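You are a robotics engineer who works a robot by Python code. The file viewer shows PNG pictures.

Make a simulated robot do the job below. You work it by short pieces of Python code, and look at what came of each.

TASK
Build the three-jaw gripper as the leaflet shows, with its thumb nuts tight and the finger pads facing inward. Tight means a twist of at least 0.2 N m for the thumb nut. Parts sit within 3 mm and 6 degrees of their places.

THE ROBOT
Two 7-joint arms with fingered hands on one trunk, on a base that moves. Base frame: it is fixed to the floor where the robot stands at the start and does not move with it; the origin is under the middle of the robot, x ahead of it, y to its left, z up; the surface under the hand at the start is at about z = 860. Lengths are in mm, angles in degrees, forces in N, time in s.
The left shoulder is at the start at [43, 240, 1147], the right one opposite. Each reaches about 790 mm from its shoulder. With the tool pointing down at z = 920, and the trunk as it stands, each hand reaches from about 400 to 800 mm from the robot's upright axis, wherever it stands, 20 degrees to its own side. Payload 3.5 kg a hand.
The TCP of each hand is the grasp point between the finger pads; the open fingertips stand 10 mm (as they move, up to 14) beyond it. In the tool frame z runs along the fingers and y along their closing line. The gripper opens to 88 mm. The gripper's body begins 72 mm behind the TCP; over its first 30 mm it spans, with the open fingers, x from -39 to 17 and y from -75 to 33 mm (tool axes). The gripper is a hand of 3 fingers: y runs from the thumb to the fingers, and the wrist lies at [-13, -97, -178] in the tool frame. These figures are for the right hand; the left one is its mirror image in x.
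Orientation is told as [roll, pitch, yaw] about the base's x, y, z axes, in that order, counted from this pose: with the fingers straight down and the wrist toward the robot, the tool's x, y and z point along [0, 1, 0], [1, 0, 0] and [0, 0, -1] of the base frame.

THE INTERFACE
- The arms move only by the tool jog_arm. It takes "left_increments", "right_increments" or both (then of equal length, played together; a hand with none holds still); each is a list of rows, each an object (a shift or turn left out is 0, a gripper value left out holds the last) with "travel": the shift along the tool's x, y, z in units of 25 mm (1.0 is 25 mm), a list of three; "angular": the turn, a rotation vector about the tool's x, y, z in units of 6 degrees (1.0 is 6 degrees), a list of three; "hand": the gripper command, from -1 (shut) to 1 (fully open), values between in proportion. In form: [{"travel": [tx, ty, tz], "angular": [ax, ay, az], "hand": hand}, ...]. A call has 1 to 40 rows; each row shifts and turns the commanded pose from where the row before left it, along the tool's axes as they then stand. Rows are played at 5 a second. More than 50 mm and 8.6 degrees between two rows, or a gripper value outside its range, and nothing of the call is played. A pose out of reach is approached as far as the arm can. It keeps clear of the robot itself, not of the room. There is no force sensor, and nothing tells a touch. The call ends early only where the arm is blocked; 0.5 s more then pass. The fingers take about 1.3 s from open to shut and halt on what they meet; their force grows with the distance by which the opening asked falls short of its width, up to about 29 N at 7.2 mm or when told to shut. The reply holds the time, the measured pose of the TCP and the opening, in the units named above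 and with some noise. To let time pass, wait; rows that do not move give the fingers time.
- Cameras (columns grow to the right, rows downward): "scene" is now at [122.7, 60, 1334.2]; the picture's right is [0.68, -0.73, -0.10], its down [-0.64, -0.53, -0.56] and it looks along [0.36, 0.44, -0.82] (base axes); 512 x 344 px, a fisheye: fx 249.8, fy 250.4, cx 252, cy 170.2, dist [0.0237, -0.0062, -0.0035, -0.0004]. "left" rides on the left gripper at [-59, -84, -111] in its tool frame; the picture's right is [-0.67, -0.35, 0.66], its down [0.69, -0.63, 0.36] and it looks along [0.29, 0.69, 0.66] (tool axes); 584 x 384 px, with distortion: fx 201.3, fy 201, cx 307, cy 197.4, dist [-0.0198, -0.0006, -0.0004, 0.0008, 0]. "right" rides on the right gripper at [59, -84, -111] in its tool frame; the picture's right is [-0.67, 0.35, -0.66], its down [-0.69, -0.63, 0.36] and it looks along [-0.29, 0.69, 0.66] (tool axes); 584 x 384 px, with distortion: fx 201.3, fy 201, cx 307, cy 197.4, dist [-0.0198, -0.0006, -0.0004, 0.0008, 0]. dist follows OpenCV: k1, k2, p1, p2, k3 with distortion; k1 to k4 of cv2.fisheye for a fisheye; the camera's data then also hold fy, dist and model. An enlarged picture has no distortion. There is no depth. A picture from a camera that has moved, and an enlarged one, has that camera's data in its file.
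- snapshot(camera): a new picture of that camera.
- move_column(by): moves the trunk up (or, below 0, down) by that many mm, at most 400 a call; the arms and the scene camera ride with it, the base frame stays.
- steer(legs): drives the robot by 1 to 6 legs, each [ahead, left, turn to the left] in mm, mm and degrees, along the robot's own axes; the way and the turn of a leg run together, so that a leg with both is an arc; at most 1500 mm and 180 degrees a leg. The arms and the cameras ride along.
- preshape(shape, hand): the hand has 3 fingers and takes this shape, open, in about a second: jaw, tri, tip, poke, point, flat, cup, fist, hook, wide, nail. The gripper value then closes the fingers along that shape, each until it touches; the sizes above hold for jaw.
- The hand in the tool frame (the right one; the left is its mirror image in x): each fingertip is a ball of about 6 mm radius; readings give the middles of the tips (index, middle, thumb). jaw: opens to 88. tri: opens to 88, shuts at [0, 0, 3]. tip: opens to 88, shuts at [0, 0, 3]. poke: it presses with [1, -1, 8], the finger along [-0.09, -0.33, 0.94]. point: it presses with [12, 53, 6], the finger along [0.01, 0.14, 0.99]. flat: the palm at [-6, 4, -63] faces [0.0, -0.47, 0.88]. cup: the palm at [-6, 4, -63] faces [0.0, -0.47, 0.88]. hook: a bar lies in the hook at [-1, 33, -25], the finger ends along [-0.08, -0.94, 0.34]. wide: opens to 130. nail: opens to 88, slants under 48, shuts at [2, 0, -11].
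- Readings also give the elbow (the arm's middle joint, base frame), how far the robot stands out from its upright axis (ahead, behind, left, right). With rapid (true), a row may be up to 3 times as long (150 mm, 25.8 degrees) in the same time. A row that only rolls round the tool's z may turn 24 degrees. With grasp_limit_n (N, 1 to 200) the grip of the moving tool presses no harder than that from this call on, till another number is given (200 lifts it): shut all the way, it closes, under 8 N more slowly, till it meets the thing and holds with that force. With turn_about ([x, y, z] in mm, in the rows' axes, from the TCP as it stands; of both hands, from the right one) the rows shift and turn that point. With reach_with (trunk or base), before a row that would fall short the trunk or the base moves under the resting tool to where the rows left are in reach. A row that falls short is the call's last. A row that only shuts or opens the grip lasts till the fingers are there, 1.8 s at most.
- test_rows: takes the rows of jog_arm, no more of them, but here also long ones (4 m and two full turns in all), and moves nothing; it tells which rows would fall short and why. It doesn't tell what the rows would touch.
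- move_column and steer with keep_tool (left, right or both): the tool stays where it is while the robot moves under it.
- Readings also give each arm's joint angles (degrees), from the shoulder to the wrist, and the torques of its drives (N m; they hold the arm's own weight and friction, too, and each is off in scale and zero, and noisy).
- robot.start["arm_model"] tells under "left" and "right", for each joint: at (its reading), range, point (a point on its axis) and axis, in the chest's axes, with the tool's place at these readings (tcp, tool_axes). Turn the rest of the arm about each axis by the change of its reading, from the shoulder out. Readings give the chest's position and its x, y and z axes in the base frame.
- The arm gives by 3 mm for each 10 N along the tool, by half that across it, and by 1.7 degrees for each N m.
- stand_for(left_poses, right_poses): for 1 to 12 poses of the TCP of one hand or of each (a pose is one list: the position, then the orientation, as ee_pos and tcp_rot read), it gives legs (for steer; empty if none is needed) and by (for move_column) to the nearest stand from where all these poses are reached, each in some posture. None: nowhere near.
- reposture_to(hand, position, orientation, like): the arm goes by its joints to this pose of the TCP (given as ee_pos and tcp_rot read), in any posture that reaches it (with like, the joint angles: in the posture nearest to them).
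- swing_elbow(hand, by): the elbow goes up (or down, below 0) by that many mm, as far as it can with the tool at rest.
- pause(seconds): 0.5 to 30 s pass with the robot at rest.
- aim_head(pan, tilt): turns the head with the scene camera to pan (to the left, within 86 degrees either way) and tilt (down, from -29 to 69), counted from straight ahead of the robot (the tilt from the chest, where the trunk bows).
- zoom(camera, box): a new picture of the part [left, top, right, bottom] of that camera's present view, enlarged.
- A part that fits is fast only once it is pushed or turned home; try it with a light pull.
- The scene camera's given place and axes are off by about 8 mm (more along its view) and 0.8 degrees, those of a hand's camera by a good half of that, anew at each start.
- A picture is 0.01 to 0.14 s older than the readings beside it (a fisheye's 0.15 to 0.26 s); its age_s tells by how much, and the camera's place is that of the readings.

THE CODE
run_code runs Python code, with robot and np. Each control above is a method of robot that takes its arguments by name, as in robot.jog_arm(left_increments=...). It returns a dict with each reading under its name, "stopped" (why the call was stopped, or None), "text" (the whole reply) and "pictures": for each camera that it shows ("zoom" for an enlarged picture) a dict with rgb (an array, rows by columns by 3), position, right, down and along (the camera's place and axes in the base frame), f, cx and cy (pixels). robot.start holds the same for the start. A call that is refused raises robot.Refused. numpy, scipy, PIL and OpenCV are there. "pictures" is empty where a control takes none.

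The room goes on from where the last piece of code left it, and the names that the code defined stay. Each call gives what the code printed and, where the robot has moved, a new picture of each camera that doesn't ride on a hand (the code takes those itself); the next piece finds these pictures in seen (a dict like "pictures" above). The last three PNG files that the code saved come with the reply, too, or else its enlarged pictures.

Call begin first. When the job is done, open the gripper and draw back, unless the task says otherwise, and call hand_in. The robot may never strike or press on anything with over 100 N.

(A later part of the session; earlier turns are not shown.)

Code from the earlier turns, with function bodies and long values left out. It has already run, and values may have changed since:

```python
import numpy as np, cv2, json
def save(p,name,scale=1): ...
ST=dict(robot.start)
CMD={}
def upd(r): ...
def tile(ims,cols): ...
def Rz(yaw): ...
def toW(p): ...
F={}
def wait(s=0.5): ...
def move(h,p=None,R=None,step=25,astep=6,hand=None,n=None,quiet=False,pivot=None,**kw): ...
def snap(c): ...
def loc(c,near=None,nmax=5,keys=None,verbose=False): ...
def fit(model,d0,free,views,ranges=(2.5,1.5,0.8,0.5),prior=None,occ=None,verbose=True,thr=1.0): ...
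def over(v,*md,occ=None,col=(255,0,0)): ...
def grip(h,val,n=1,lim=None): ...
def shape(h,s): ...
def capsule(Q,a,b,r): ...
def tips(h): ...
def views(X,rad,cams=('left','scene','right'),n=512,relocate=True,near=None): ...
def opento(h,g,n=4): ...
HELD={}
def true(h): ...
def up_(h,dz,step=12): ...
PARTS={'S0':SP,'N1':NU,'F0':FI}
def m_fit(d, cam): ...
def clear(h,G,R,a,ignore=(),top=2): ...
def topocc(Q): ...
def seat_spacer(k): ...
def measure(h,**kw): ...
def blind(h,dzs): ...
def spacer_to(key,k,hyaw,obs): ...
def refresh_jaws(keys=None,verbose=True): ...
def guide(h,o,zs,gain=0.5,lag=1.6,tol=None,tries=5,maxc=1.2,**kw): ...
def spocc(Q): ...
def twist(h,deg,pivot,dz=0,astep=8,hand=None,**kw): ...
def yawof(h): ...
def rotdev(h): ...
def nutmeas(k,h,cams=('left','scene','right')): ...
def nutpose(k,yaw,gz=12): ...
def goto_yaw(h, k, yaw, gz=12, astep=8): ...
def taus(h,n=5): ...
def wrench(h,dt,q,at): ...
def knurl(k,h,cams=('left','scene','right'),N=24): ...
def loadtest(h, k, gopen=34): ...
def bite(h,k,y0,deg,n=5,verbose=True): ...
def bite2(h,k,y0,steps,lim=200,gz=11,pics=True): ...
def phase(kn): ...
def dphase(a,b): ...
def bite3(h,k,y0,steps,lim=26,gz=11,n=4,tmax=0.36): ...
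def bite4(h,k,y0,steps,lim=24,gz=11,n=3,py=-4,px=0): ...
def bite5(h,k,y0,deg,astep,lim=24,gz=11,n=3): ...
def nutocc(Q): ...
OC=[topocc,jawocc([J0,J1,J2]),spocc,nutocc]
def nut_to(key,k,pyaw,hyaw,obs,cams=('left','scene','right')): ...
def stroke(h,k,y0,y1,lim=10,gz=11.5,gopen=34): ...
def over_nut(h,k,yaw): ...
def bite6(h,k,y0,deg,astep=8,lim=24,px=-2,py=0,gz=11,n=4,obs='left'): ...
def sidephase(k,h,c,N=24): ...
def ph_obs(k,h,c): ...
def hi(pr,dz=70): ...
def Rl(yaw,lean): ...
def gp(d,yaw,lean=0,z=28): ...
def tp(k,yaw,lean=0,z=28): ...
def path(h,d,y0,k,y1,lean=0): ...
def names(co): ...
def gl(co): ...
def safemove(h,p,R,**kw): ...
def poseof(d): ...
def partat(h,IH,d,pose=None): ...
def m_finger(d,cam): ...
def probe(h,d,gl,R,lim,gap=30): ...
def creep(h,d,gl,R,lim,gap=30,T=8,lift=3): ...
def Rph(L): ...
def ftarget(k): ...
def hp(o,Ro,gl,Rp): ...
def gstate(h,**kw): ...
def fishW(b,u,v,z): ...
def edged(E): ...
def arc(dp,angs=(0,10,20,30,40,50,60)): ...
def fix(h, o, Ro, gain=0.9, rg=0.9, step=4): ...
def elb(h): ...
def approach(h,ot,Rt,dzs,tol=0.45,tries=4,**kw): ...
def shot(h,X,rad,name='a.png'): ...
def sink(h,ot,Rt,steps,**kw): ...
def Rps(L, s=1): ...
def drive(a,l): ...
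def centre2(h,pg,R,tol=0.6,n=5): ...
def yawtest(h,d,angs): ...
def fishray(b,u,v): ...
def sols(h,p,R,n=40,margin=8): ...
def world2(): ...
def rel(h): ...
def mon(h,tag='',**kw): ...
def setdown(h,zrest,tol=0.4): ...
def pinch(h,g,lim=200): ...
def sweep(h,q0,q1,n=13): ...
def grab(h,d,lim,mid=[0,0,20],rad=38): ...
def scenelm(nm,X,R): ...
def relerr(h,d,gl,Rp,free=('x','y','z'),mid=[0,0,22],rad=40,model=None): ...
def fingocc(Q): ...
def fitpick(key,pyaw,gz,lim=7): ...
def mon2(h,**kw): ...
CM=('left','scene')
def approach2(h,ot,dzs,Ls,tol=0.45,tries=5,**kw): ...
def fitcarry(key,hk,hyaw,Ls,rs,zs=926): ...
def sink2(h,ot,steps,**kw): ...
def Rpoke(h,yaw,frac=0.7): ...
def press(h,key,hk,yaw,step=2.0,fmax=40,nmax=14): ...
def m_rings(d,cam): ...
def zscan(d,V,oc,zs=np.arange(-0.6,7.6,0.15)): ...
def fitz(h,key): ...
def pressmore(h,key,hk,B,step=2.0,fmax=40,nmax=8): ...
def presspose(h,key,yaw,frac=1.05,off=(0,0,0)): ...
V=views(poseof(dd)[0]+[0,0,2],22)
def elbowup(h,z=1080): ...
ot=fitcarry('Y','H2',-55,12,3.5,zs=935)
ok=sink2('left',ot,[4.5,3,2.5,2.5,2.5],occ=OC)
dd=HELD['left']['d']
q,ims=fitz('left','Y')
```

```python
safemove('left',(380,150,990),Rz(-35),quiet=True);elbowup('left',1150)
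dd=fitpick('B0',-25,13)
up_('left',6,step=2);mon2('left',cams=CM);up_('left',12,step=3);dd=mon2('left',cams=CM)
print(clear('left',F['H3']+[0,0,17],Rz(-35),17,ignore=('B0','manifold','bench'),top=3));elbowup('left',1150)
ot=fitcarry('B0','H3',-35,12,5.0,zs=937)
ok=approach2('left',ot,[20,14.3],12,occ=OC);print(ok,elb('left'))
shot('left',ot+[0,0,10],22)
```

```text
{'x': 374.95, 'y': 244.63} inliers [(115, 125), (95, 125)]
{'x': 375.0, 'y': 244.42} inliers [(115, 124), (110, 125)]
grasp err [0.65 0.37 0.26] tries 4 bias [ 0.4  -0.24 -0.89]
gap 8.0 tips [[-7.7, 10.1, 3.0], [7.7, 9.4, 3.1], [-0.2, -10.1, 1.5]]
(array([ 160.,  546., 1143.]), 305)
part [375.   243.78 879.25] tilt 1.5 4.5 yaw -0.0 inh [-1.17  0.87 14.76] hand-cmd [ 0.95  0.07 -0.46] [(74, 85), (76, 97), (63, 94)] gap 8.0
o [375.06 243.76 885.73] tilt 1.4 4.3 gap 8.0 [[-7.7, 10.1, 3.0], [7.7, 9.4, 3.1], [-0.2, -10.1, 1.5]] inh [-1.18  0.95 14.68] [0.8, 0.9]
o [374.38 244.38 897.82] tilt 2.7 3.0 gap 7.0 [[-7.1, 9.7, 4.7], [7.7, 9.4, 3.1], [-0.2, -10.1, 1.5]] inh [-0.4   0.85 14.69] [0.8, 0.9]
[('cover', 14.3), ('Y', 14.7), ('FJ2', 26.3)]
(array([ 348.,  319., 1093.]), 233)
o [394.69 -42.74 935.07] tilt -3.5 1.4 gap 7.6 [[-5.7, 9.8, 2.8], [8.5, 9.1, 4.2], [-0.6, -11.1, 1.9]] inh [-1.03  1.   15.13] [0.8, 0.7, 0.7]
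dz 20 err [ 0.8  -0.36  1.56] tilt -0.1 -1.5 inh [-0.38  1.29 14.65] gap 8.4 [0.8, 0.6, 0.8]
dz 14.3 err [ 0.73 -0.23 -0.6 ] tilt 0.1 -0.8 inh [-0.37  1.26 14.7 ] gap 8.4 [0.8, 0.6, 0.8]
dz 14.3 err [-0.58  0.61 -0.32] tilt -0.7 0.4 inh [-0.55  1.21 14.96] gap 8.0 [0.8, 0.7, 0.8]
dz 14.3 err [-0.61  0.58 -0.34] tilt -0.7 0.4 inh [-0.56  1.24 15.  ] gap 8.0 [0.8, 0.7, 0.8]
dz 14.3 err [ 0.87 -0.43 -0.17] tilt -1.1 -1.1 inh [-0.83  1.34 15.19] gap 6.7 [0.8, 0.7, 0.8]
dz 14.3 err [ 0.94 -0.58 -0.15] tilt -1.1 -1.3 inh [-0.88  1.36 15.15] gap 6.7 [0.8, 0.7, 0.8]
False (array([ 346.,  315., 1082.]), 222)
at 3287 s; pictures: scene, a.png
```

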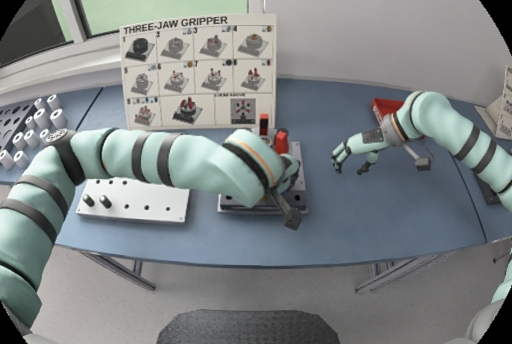

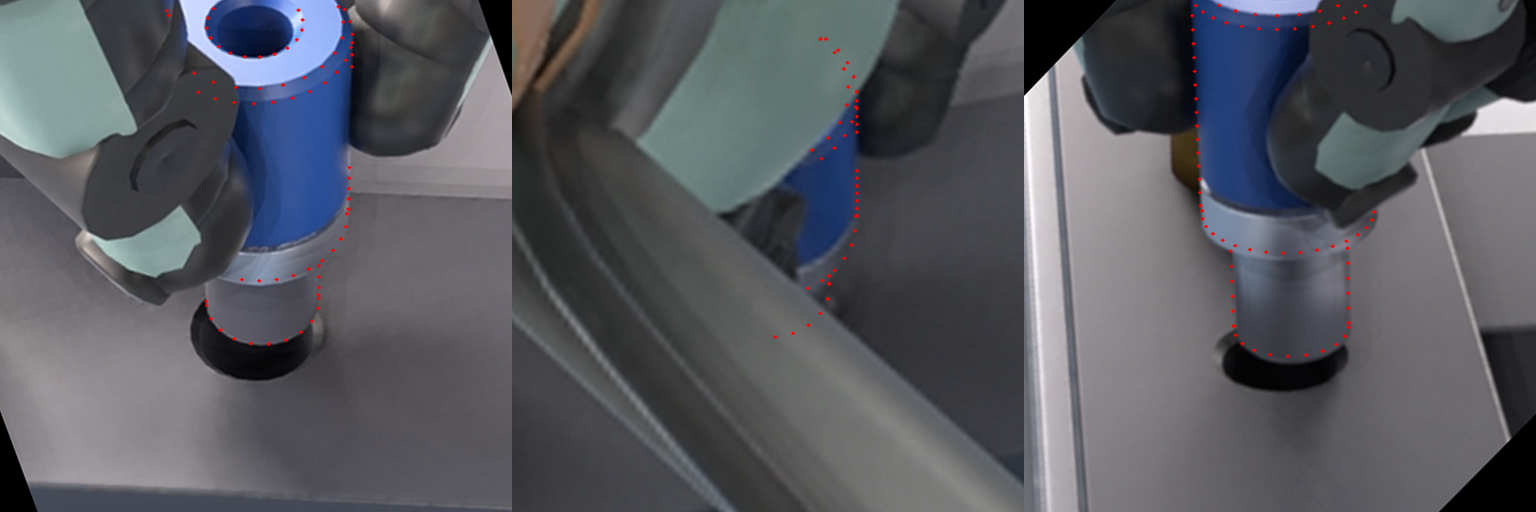

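```python
ok=approach2('left',ot,[14.0],12,tol=0.7,tries=3,occ=OC);print(ok)
assert ok
ok=sink2('left',ot,[4,2.5,2.0],occ=OC);print(ok,elb('left'))
dd=HELD['left']['d']
if dd['z']-ot[2]<7.2:
    opento('left',25,n=3);wait();up_('left',38,step=6)
    PARTS['B0']=dict(dd,Ls=0);q,ims=fitz('left','B0');print(poseof(q)[0]-ot,q['rx'],q['ry']);save(tile(ims,3),'a.png')
else: shot('left',ot+[0,0,10],22)
```

```text
dz 14.0 err [-0.51  0.53 -0.3 ] tilt -0.4 0.1 inh [-0.62  1.53 15.33] gap 6.6 [0.8, 0.5, 0.8]
dz 14.0 err [-0.48 -0.28  0.31] tilt -0.2 0.4 inh [-0.45  1.78 15.86] gap 6.6 [0.7, 0.5, 0.8]
True
down 4.0 went 3.8 off [-0.18 -0.07 10.5 ] tilt 0.2 0.4 inh [-0.41  1.62 15.48] gap 6.6 [0.8, 0.6, 0.8]
down 2.5 went 1.5 off [-0.37 -0.07  9.05] tilt 0.1 -1.5 inh [-0.22  2.29 15.31] gap 6.7 [0.8, 0.6, 0.8]
down 2.0 went 1.0 off [-0.26 -0.4   8.09] tilt 0.1 -0.5 inh [-1.14  0.81 13.43] gap 6.7 [0.9, 0.7, 0.8]
False (array([ 345.,  314., 1080.]), 220)
at 3293 s; pictures: scene, a.png
```

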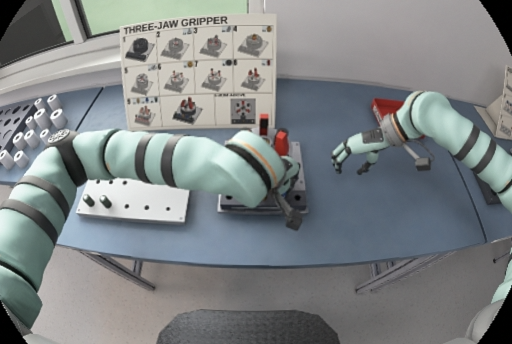

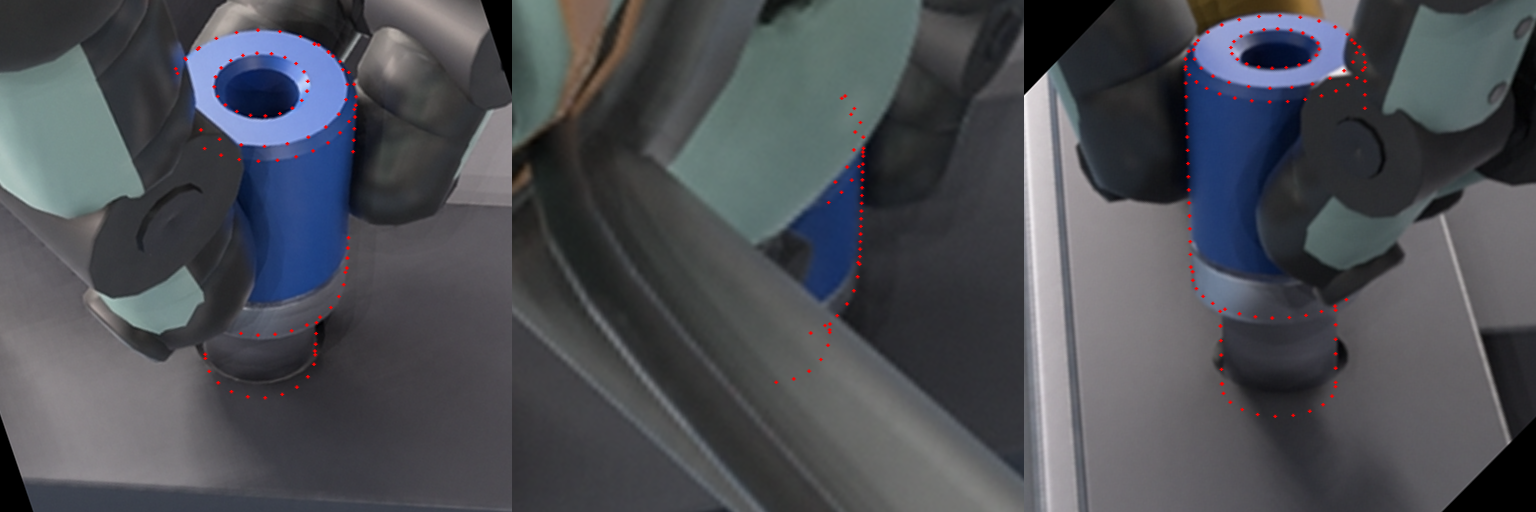

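```python
grip('left',-1,lim=12);dd=mon2('left',occ=OC)
ok=sink2('left',ot,[2.5,2.0],occ=OC);dd=HELD['left']['d']
if dd['z']-ot[2]<7.2:
    up_('left',1,step=1.5);opento('left',25,n=3);wait();up_('left',38,step=6)
    PARTS['B0']=dict(dd,Ls=0);q,ims=fitz('left','B0');print(poseof(q)[0]-ot,q['rx'],q['ry']);save(tile(ims,3),'a.png')
else: shot('left',ot+[0,0,10],22)
```

```text
o [393.16 -41.87 901.66] tilt 0.9 1.5 gap 6.1 [[-7.9, 8.9, 3.2], [6.9, 8.9, 3.0], [-0.4, -10.2, 3.1]] inh [-1.21  1.75 14.29] [0.8, 0.5, 0.8]
down 2.5 went 1.1 off [-0.   -0.19  6.35] tilt 0.7 1.9 inh [-1.14  2.   14.55] gap 6.1 [0.6, 0.4, 0.7]
down 2.0 went 0.9 off [-0.1  -0.73  5.49] tilt 1.4 1.5 inh [-0.93  1.74 13.85] gap 6.2 [0.8, 0.5, 0.8]
[-0.29 -0.35  5.43] 1.5727756388470655 0.6828922600029377
at 3300 s; pictures: scene, a.png
```

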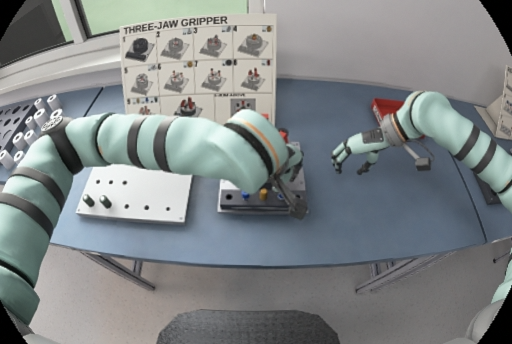

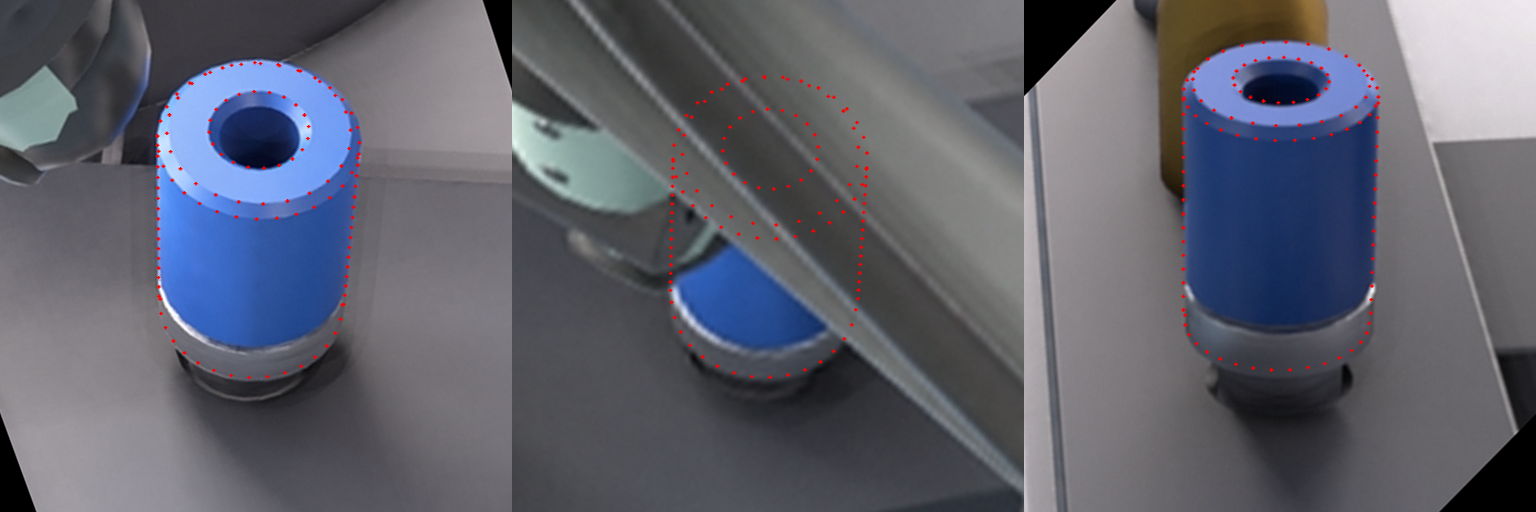

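```python
up_('left',25);safemove('left',CMD['left'][0],Rz(-65),quiet=True);shape('left','poke');wait();elbowup('left',1150)
B=presspose('left','B0',-65,frac=0.85,off=(0,-1.3,0));print(elb('left'))
w=pressmore('left','B0','H3',B,step=3,nmax=9,fmax=26)
```

```text
swing None (array([ 353.,  337., 1138.]), 278)
e [-0.08 -0.21  0.32] [-2.   0.3  1.8]
(array([ 310.,  386., 1049.]), 189)
give -0.9 F [-0.  0.  0.] fit off [-0.22 -0.09  5.56] tilt 2.4 0.5 tip-top [-0.17  1.99  5.98] [-2.0, 0.3, 1.8]
give 1.2 F [-0.  0. -3.] fit off [-0.49  0.07  4.72] tilt 2.1 1.4 tip-top [-1.32  3.12  5.18] [-1.6, -1.0, 2.2]
give 3.3 F [ 0. -0. -9.] fit off [-0.03 -0.52  5.12] tilt 3.8 1.5 tip-top [-1.63  1.07  4.31] [-2.9, 1.1, 2.5]
give 2.4 F [-0.  0. -8.] fit off [-0.4   0.35  0.51] tilt 0.1 0.8 tip-top [-0.4   1.4   4.78] [-1.7, -0.3, 2.1]
give 4.6 F [  2.  -1. -10.] fit off [ 0.22 -0.15  0.54] tilt 1.5 0.7 tip-top [-2.19  2.37  3.61] [-2.6, 1.2, 3.0]
give 7.3 F [  2.  -4. -16.] fit off [ 0.23 -0.25  0.59] tilt 3.2 1.0 tip-top [-0.43  3.01  3.62] [-0.6, 2.7, 2.9]
give 9.2 F [ -1.  -4. -20.] fit off [ 0.18 -0.58  0.69] tilt 3.1 0.4 tip-top [-0.    2.14  3.08] [-0.8, 3.5, 2.6]
give 13.1 F [  0.  -2. -26.] fit off [ 0.15 -0.3   0.72] tilt 3.2 0.4 tip-top [-1.64  2.6   2.71] [-1.5, 3.8, 4.0]
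at 3328 s; pictures: scene, a.png
```

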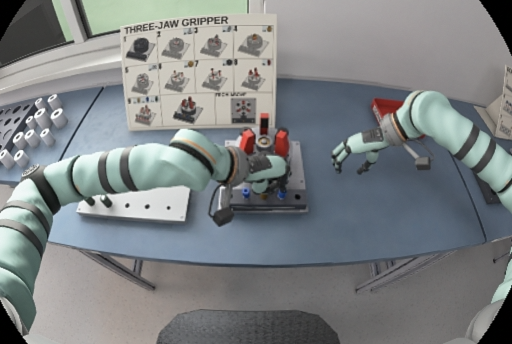

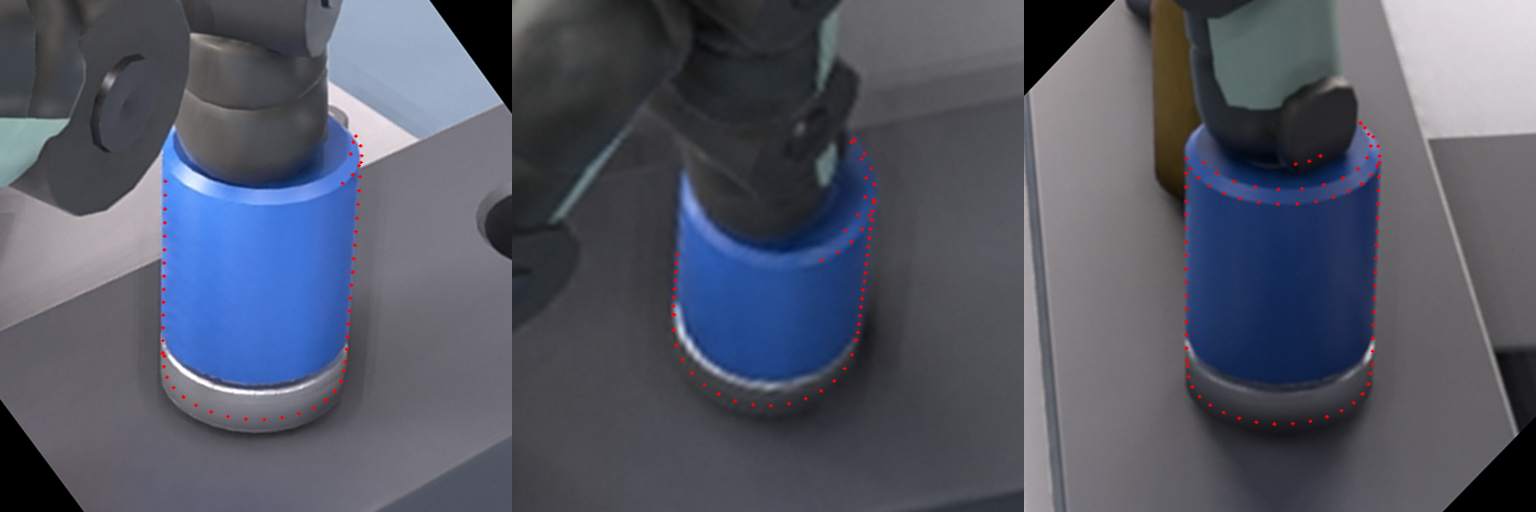

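```python
move('left',CMD['left'][0]+[-0.3,0.8,12],step=3,quiet=True);up_('left',22,step=5);wait();q,ims=fitz('left','B0');print('seated',poseof(q)[0]-F['H3'],q['rx'],q['ry']);save(tile(ims,3),'b.png')
B=presspose('left','Y',-65,frac=0.92,off=(0,-1.5,0));print(elb('left'))
def pressto(h,key,hk,B,ft,step=3,nmax=8):
    for i in range(nmax):
        q=PARTS[key];o,R=poseof(q);Hh=max(q['H'],q['Hk']);top=o+R[:,2]*Hh;c=np.clip(0.5*(F[hk]-top)[:2],-1,1)
        move(h,CMD[h][0]+[c[0],c[1],-step],step=1.0,quiet=True);t=taus(h,2);w=wrench(h,t[0]-B,t[1],top);q,ims=fitz(h,key);p,Rr=true(h);tp_=p+Rr@np.array(ST[h+'_fingertips'][0]);o,R=poseof(q)
        print('give %.1f'%(p-CMD[h][0])[2],'F',np.round(w[:3],0),'fit off',o-F[hk],'tilt %.1f %.1f'%(q['rx'],q['ry']),'tip-top',tp_-o-R[:,2]*Hh,ST[h+'_fingertips'][0])
        if (-w[2]>ft and q['z']-F[hk][2]<1.0) or -w[2]>35 or np.linalg.norm((tp_-o-R[:,2]*Hh)[:2])>4.6: break
    save(tile(ims,3),'a.png');return w
w=pressto('left','Y','H2',B,12)
up_('left',14,step=3);up_('left',20,step=8);wait();q,ims=fitz('left','Y');print('seated',poseof(q)[0]-F['H2'],q['rx'],q['ry'])
```

```text
seated [ 0.   -0.07  0.38] -0.1942092543357812 -0.13928405578680364
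e [-0.12  0.07  0.27] [-1.3 -0.6  2.4]
(array([ 294.,  420., 1053.]), 193)
give -0.9 F [ 0. -1. -3.] fit off [ 0.08  0.04 -0.04] tilt -0.1 -0.5 tip-top [-0.86  0.98  5.35] [-2.2, -0.1, 1.6]
give 2.2 F [ 1. -2. -8.] fit off [ 0.01  0.02 -0.08] tilt -0.0 -0.1 tip-top [-0.53 -0.31  4.76] [-2.1, 1.1, 2.7]
give 5.1 F [ -1.  -1. -14.] fit off [ 0.2   0.16 -0.31] tilt -0.3 -0.6 tip-top [ 0.07 -0.27  4.56] [-1.4, 2.0, 3.3]
seated [0.08 0.1  0.21] 0.17498973448939087 -0.47857396435093297
at 3347 s; pictures: scene, b.png, a.png
```

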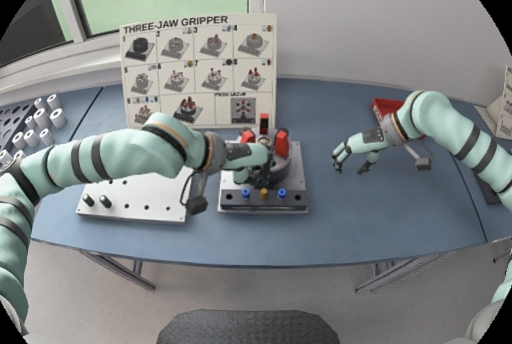

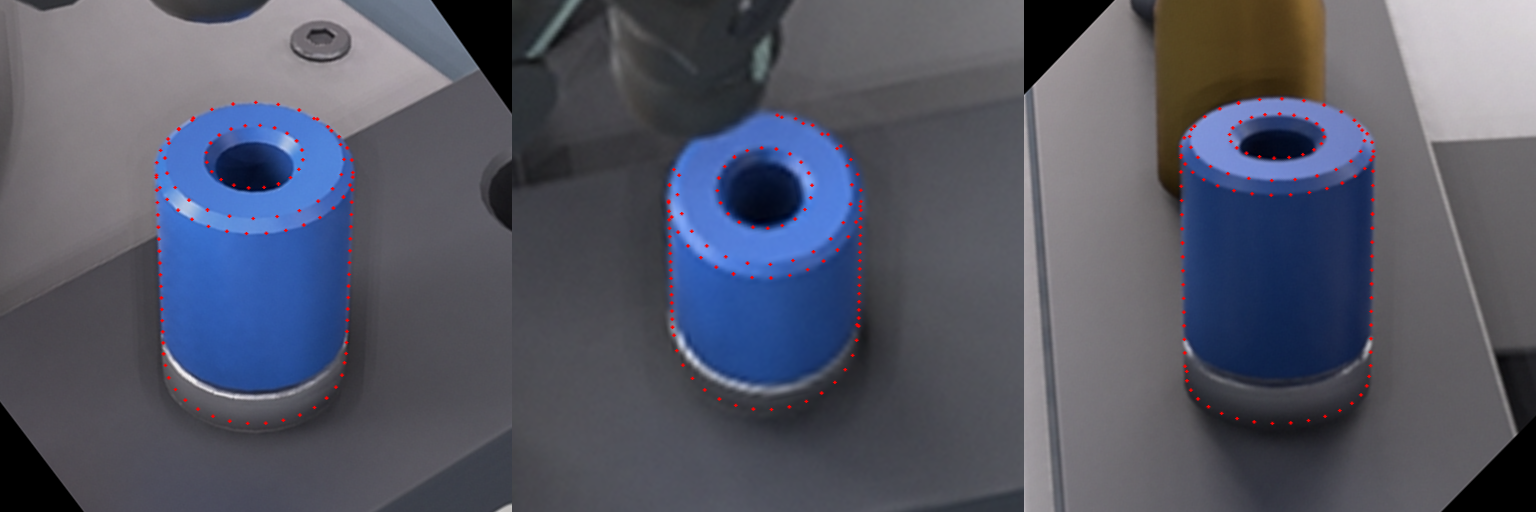

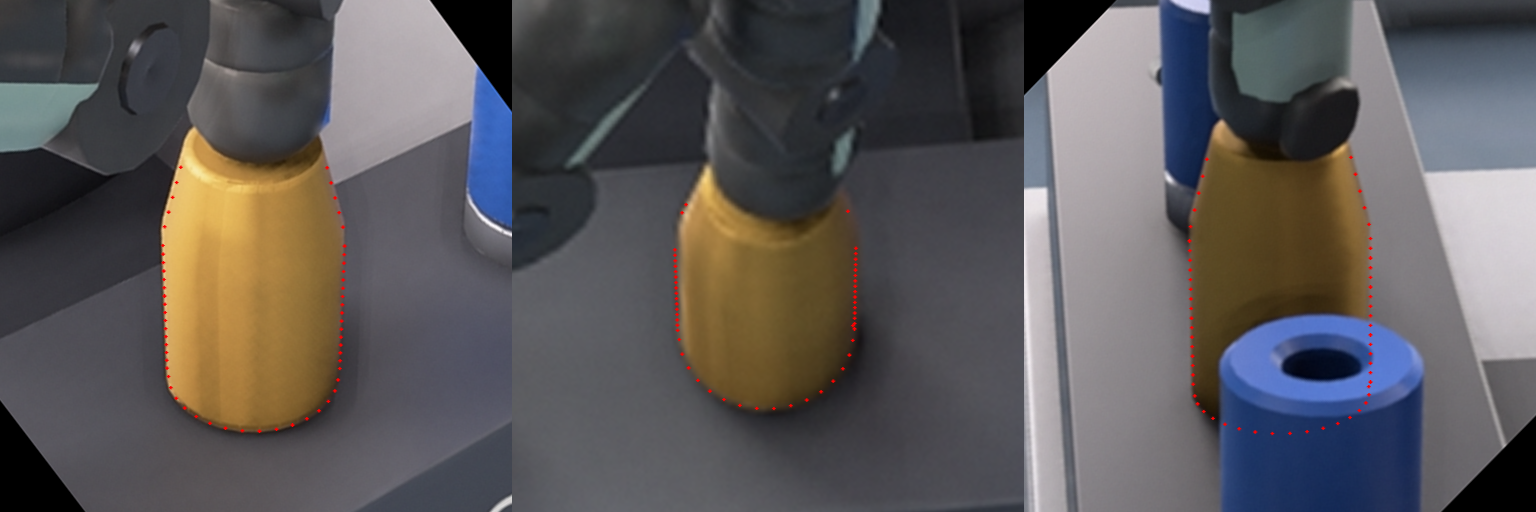

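```python
safemove('right',(440,-215,930),Rz(78),quiet=True)
up_('left',25);safemove('left',(390,200,1000),Rz(-35),quiet=True);shape('left','tri');safemove('left',(385,340,990),Rz(-15),quiet=True);elbowup('left',1170)
dd=fitpick('G0',-15,17)
up_('left',6,step=2);mon2('left',cams=CM);up_('left',12,step=3);mon2('left',cams=CM);up_('left',22,step=5);dd=mon2('left')
V=views(poseof(dd)[0]+[0,0,6],26);save(tile([over(v,(m_fit,dict(dd,Ls=12,rs=6.5))) for v in V],3),'a.png')
```

```text
{'x': 376.43, 'y': 344.08} inliers [(116, 124), (98, 125)]
{'x': 376.55, 'y': 344.4} inliers [(103, 122), (112, 125)]
grasp err [-0.44  0.12 -0.11] tries 3 bias [ 0.35  0.59 -0.45]
gap 13.7 tips [[-8.1, 10.7, 3.8], [6.7, 11.6, 3.5], [-0.1, -13.8, 1.3]]
(array([  98.,  557., 1216.]), 397)
part [376.01 344.53 877.99] tilt -0.2 -0.2 yaw 0.0 inh [ 0.11  0.71 19.79] hand-cmd [ 0.11  0.57 -0.81] [(84, 96), (95, 105), (70, 100)] gap 13.8
o [375.97 344.19 885.14] tilt 0.5 -0.5 gap 14.4 [[-7.8, 10.1, 3.3], [7.1, 12.1, 2.1], [-0.1, -13.8, 1.3]] inh [ 0.09  0.27 19.14] [0.8, 0.9]
o [376.48 345.48 894.52] tilt -0.0 -0.1 gap 13.5 [[-8.5, 11.0, 3.9], [6.9, 11.9, 3.5], [-1.5, -14.5, 2.3]] inh [-0.21  0.48 19.84] [0.9, 0.9]
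o [376.8  343.64 918.05] tilt 0.5 -0.6 gap 13.5 [[-8.5, 11.0, 3.9], [6.8, 12.6, 1.5], [-1.5, -14.5, 2.3]] inh [ 0.32  0.89 20.24] [0.8, 0.9, 0.8]
at 3383 s; pictures: scene, a.png
```

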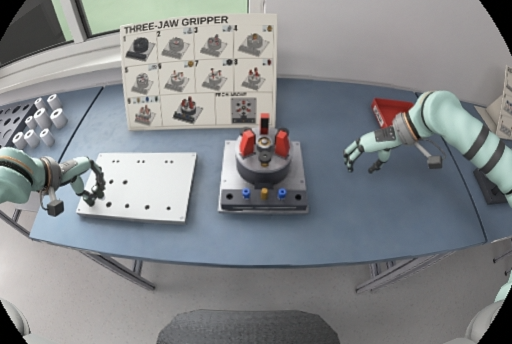

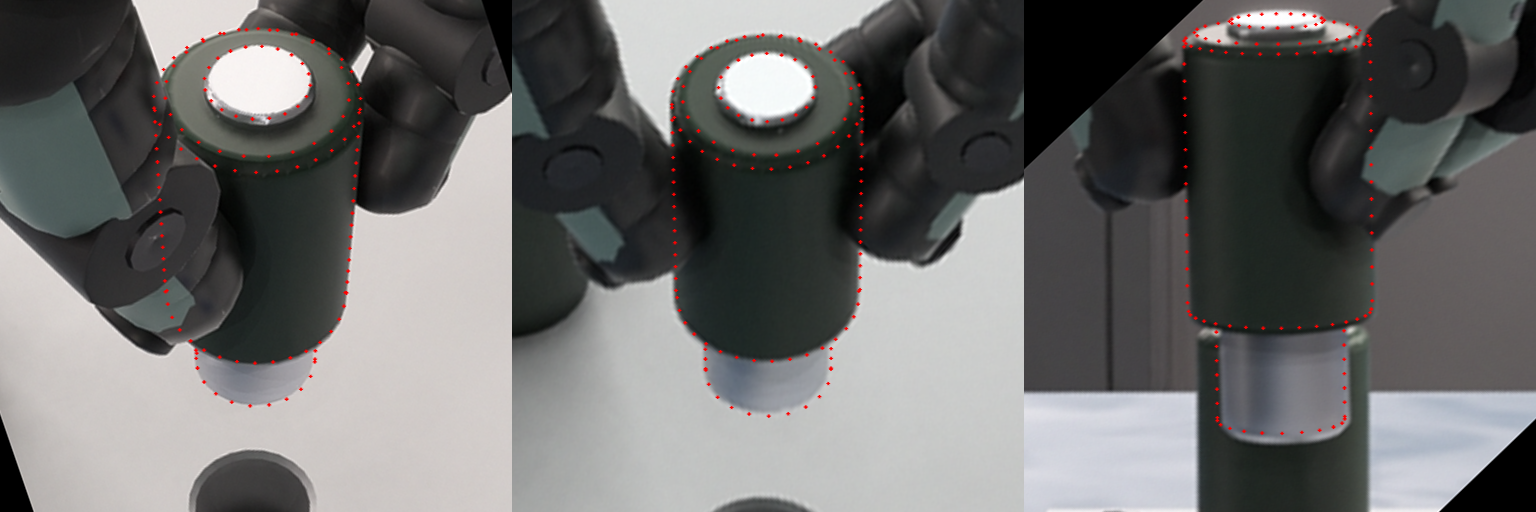

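```python
print(clear('left',F['H4']+[0,0,17],Rz(-45),19,ignore=('G0','manifold','bench'),top=3))
ot=fitcarry('G0','H4',-45,12,6.5,zs=937)
ok=approach2('left',ot,[20,14.3],12,tol=0.55,occ=OC);print(ok,elb('left'))
shot('left',ot+[0,0,12],26)
```

```text
[('B0', 10.7), ('Y', 40.6), ('cover', 42.7)]
(array([ 355.,  287., 1122.]), 262)
o [393.7  -77.1  937.93] tilt 1.0 -0.8 gap 11.9 [[-6.7, 10.4, 4.1], [8.3, 11.3, 3.1], [-0.1, -14.0, 2.6]] inh [ 0.82 -0.17 19.85] [0.6, 0.6, 0.7]
dz 20 err [-0.56  3.08 -1.3 ] tilt 1.2 0.8 inh [ 1.13  0.95 20.67] gap 12.2 [0.8, 0.5, 0.8]
dz 14.3 err [-0.53 -0.19 -0.06] tilt 0.6 0.9 inh [ 0.83  0.5  19.92] gap 12.2 [0.9, 0.4, 0.7]
dz 14.3 err [-0.03 -0.57  0.8 ] tilt 0.9 0.8 inh [ 0.41 -0.21 19.89] gap 12.2 [0.7, 0.5, 0.7]
dz 14.3 err [ 1.54 -0.88  0.12] tilt -1.1 -0.0 inh [ 0.17  0.08 20.3 ] gap 10.8 [0.9, 0.5]
dz 14.3 err [-0.67 -0.76 -0.63] tilt -1.0 -0.5 inh [ 0.53  0.24 19.96] gap 11.4 [0.8, 0.8]
dz 14.3 err [0.13 1.53 0.89] tilt 0.1 0.2 inh [ 0.12 -0.22 19.82] gap 11.4 [0.9, 0.5, 0.5]
False (array([ 351.,  296., 1102.]), 242)
at 3400 s; pictures: scene, a.png
```

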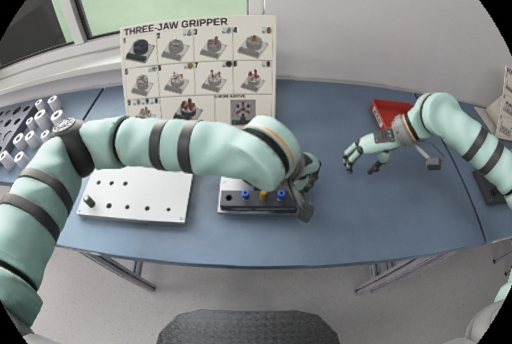

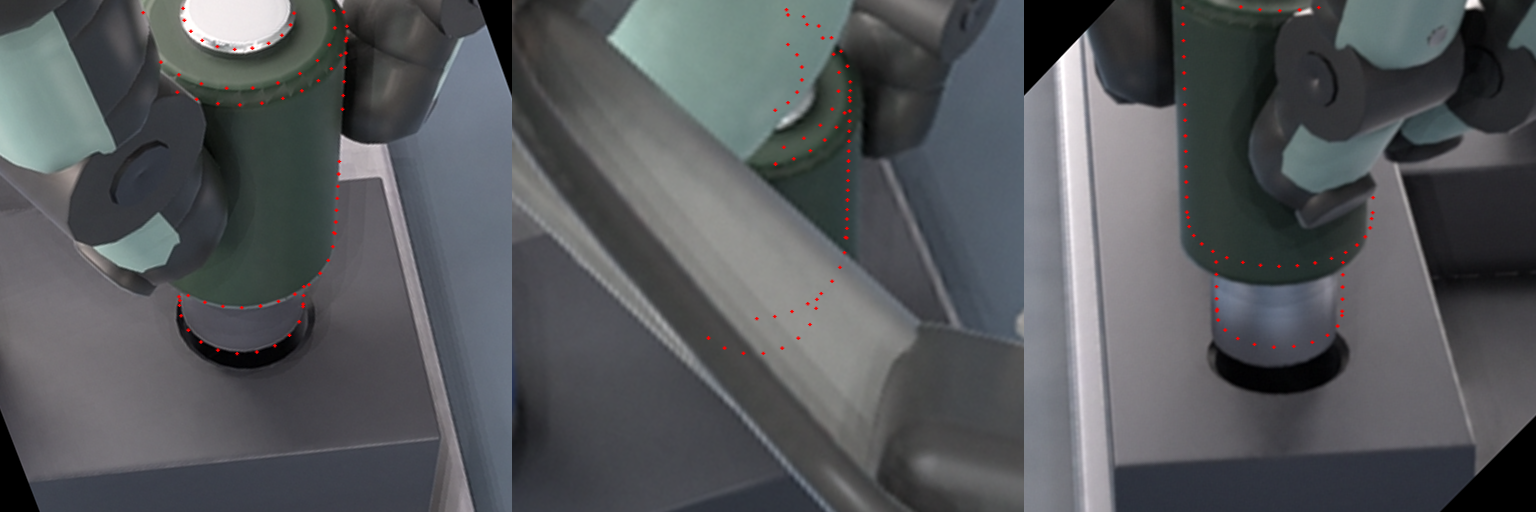

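```python
move('left',CMD['left'][0]+[0.2,-0.1,-5],step=1.5,quiet=True);dd=mon2('left',occ=OC);print(poseof(dd)[0]-ot)
for c in ('left','right'): loc(c,ot,nmax=6,verbose=True)
shot('left',ot+[0,0,12],26)
```

```text
o [392.22 -75.62 903.86] tilt -1.3 -1.2 gap 11.5 [[-6.7, 10.4, 4.1], [7.5, 12.1, 3.3], [-1.3, -14.1, 3.4]] inh [ 0.02  0.51 19.81] [0.7, 0.5, 0.8]
[-0.4   0.89  9.68]
loc left no landmarks
loc right [ 0.74 -1.51 -0.7 ] ['Pr', 'Tfr'] res [0.09 0.02]
at 3401 s; pictures: scene, a.png
```

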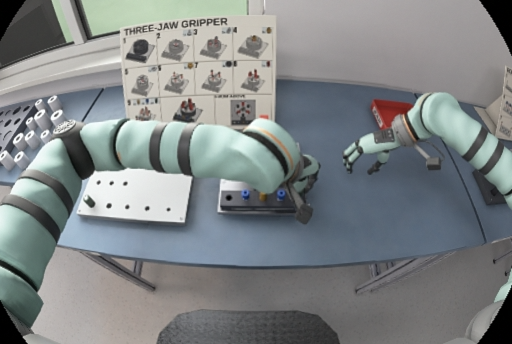

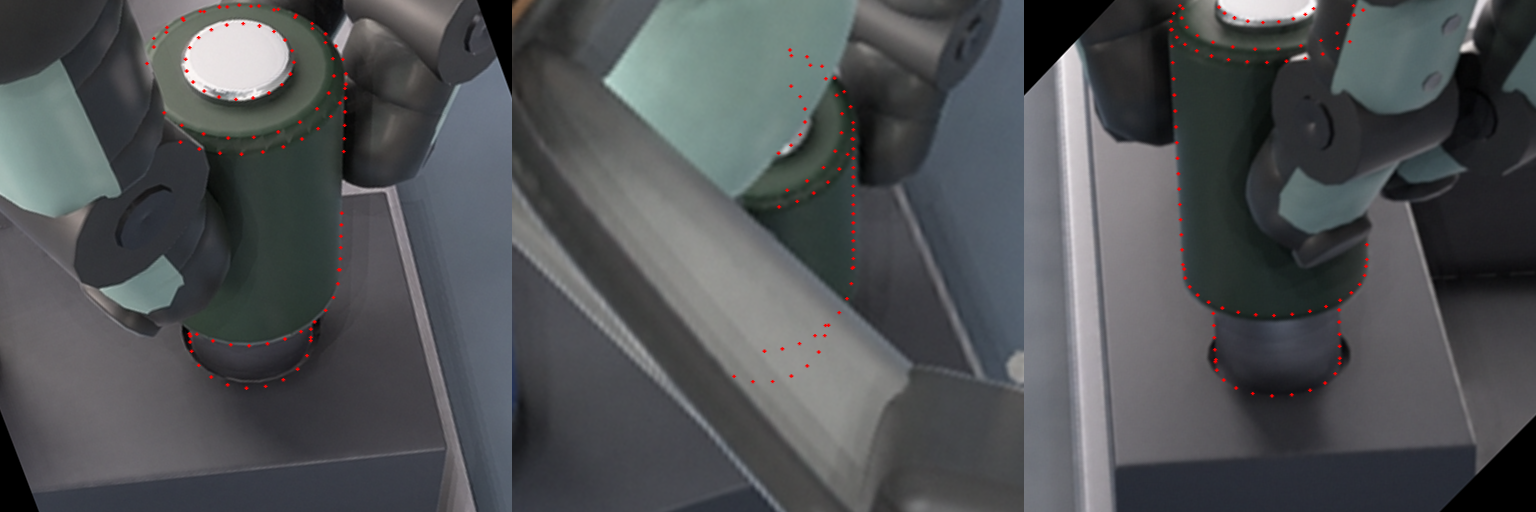

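```python
ok=sink2('left',ot,[2.5,2.5,2.5,2.5,2],occ=OC);dd=HELD['left']['d']
if dd['z']-ot[2]>7.2:
    grip('left',-1,lim=12);ok=sink2('left',ot,[2.5,2.0],occ=OC);dd=HELD['left']['d']
if dd['z']-ot[2]<7.2:
    up_('left',0.8,step=1.5);opento('left',29,n=3);wait();up_('left',45,step=6);safemove('left',CMD['left'][0]+[0,0,15],Rz(-70),quiet=True);wait()
    PARTS['G0']=dict(dd,Ls=0);q,ims=fitz('left','G0');print(poseof(q)[0]-ot,q['rx'],q['ry']);save(tile(ims,3),'a.png')
else: shot('left',ot+[0,0,12],26)
```

```text
down 2.5 went 0.7 off [0.04 0.23 8.96] tilt -1.8 0.2 inh [-0.19 -0.16 18.38] gap 13.8 [0.9, 0.6, 0.8]
LAG
down 2.5 went 0.6 off [0.28 1.9  8.35] tilt -0.1 0.2 inh [-0.02 -0.28 17.9 ] gap 12.7 [0.9, 0.6]
LAG
at 3405 s; pictures: scene, a.png
```

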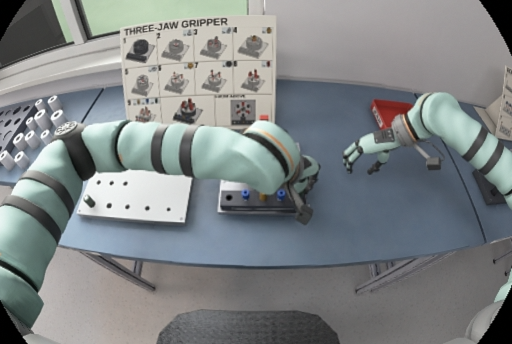

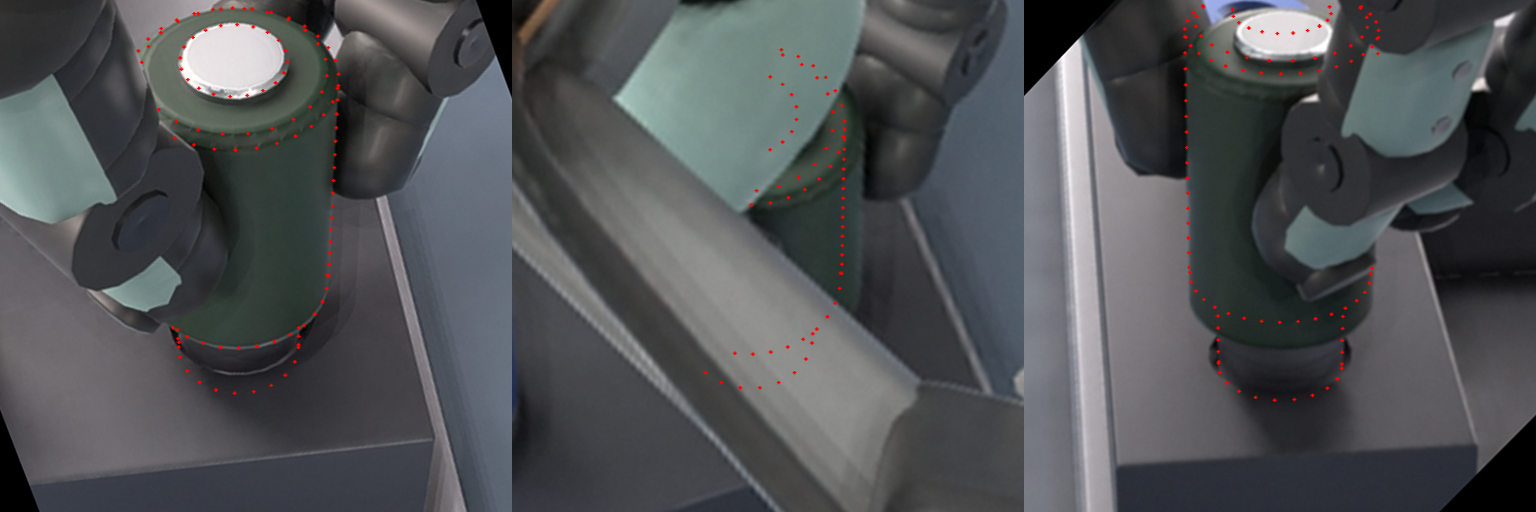

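```python
up_('left',-1,step=1);up_('left',1.5,step=1.5);opento('left',29,n=3);wait();up_('left',45,step=6);safemove('left',CMD['left'][0]+[0,0,15],Rz(-70),quiet=True);wait()
def fitz(h,key):
    d0=PARTS[key];Hh=max(d0['H'],d0['Hk']);o=poseof(d0)[0];V=views(np.array([o[0],o[1],897+Hh/2-2]),Hh*0.55+8,near=o);t=tips(h)[0]
    VV=[v for v,c in zip(V,('left','scene','right')) if 'position' in v and snap(c).get('loc')]
    oc=[lambda Q:capsule(Q,t,t+[0,0,60],7.5)]+OC;q=dict(d0,Ls=0)
    for i in range(2):
        z,S_=zscan(q,VV,oc);o,R=poseof(q);o=o+R[:,2]*(894.15+z-o[2])/R[2,2];q.update(x=o[0],y=o[1],z=o[2])
        q=fit(m_fit,q,['x','y','z','rx','ry'],VV,ranges=(1.5,.8,.45) if i==0 else (.7,.45),occ=oc,verbose=False,prior={'x':.5,'y':.5,'z':.15,'rx':1.5,'ry':1.5})
    PARTS[key]=q;return q,[over(v,(m_fit,q),occ=oc) for v in V]
PARTS['G0']=dict(dd,Ls=0,x=ot[0],y=ot[1],z=ot[2]+5.5,rx=0,ry=0);q,ims=fitz('left','G0');print(poseof(q)[0]-ot,q['rx'],q['ry'],[snap(c).get('loc') for c in ('left','scene','right')]);save(tile(ims,3),'a.png')
```

```text
[-0.08  0.13  6.23] -0.46576320733918003 0.6323613667889069 [True, True, True]
at 3412 s; pictures: scene, a.png
```

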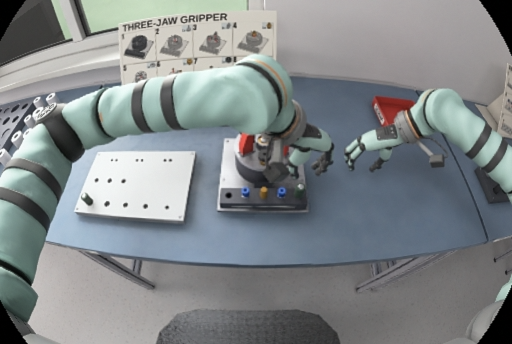

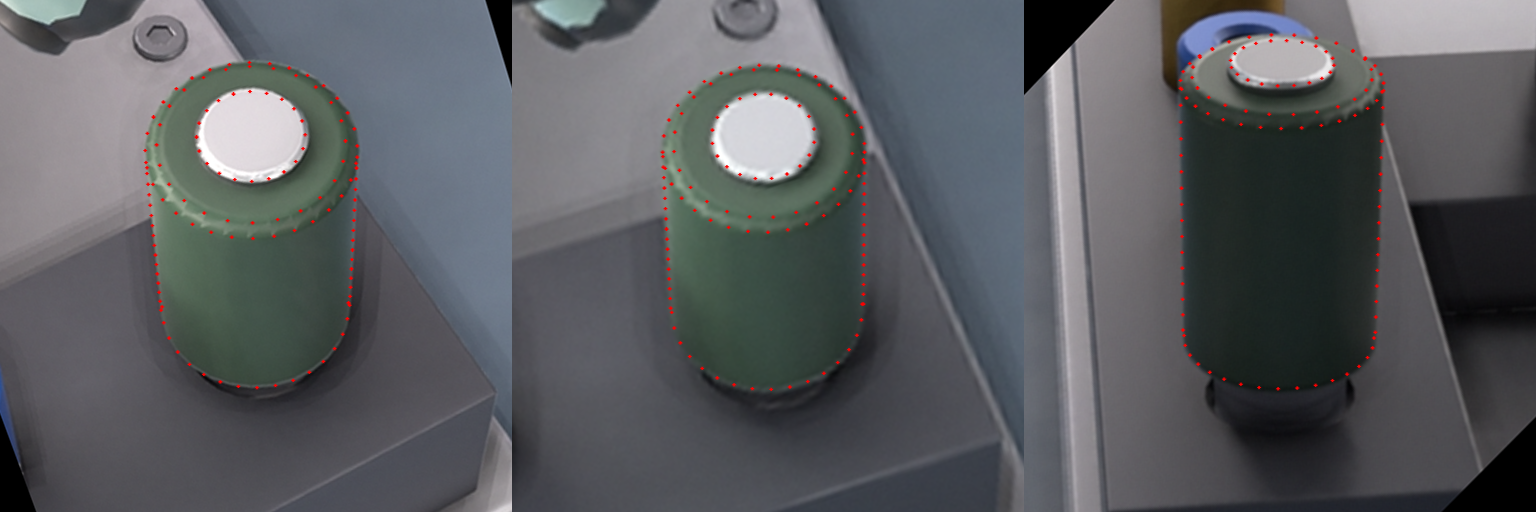

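```python
shape('left','poke');wait();elbowup('left',1150)
B=presspose('left','G0',-70,frac=0.92,off=(0,-1.5,0));print(elb('left'),[snap(c).get('loc') for c in ('left','scene','right')])
w=pressto('left','G0','H4',B,17,nmax=10)
```

```text
swing None (array([ 360.,  309., 1142.]), 282)
e [ 0.09 -0.26  0.27] [-2.1  0.2  2.5]
(array([ 328.,  358., 1051.]), 190) [True, None, True]
give -0.1 F [-1.  0.  0.] fit off [-0.08  0.25  6.04] tilt -0.3 0.7 tip-top [-0.09  1.32  5.7 ] [-2.1, 0.2, 2.5]
give 0.9 F [ 0. -0. -1.] fit off [-0.31  0.42  6.14] tilt -0.4 -0.6 tip-top [-0.97  2.84  3.29] [-1.7, -1.3, 2.4]
give 2.3 F [ 0. -0. -5.] fit off [ 0.34 -0.76  7.45] tilt -0.5 -1.1 tip-top [-0.26  0.3   0.86] [-2.6, 1.7, 2.9]
give 4.9 F [ 1. -1. -9.] fit off [ 0.55 -0.68  5.4 ] tilt 2.2 -0.7 tip-top [0.37 2.28 2.25] [-1.1, 1.8, 3.1]
give 6.9 F [  1.  -1. -14.] fit off [ 0.57 -0.65  4.85] tilt 4.0 0.5 tip-top [-0.24  1.98  1.7 ] [-1.5, 3.7, 3.9]
give 6.1 F [  1.  -2. -11.] fit off [ 0.11  0.08 -0.03] tilt 1.2 0.2 tip-top [-2.12  3.34  2.62] [-1.9, 2.0, 3.4]
give 8.8 F [  2.  -2. -18.] fit off [0.02 0.04 0.15] tilt 0.8 0.3 tip-top [-1.01  3.77  2.78] [-1.0, 2.3, 2.7]
at 3436 s; pictures: scene, a.png
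```

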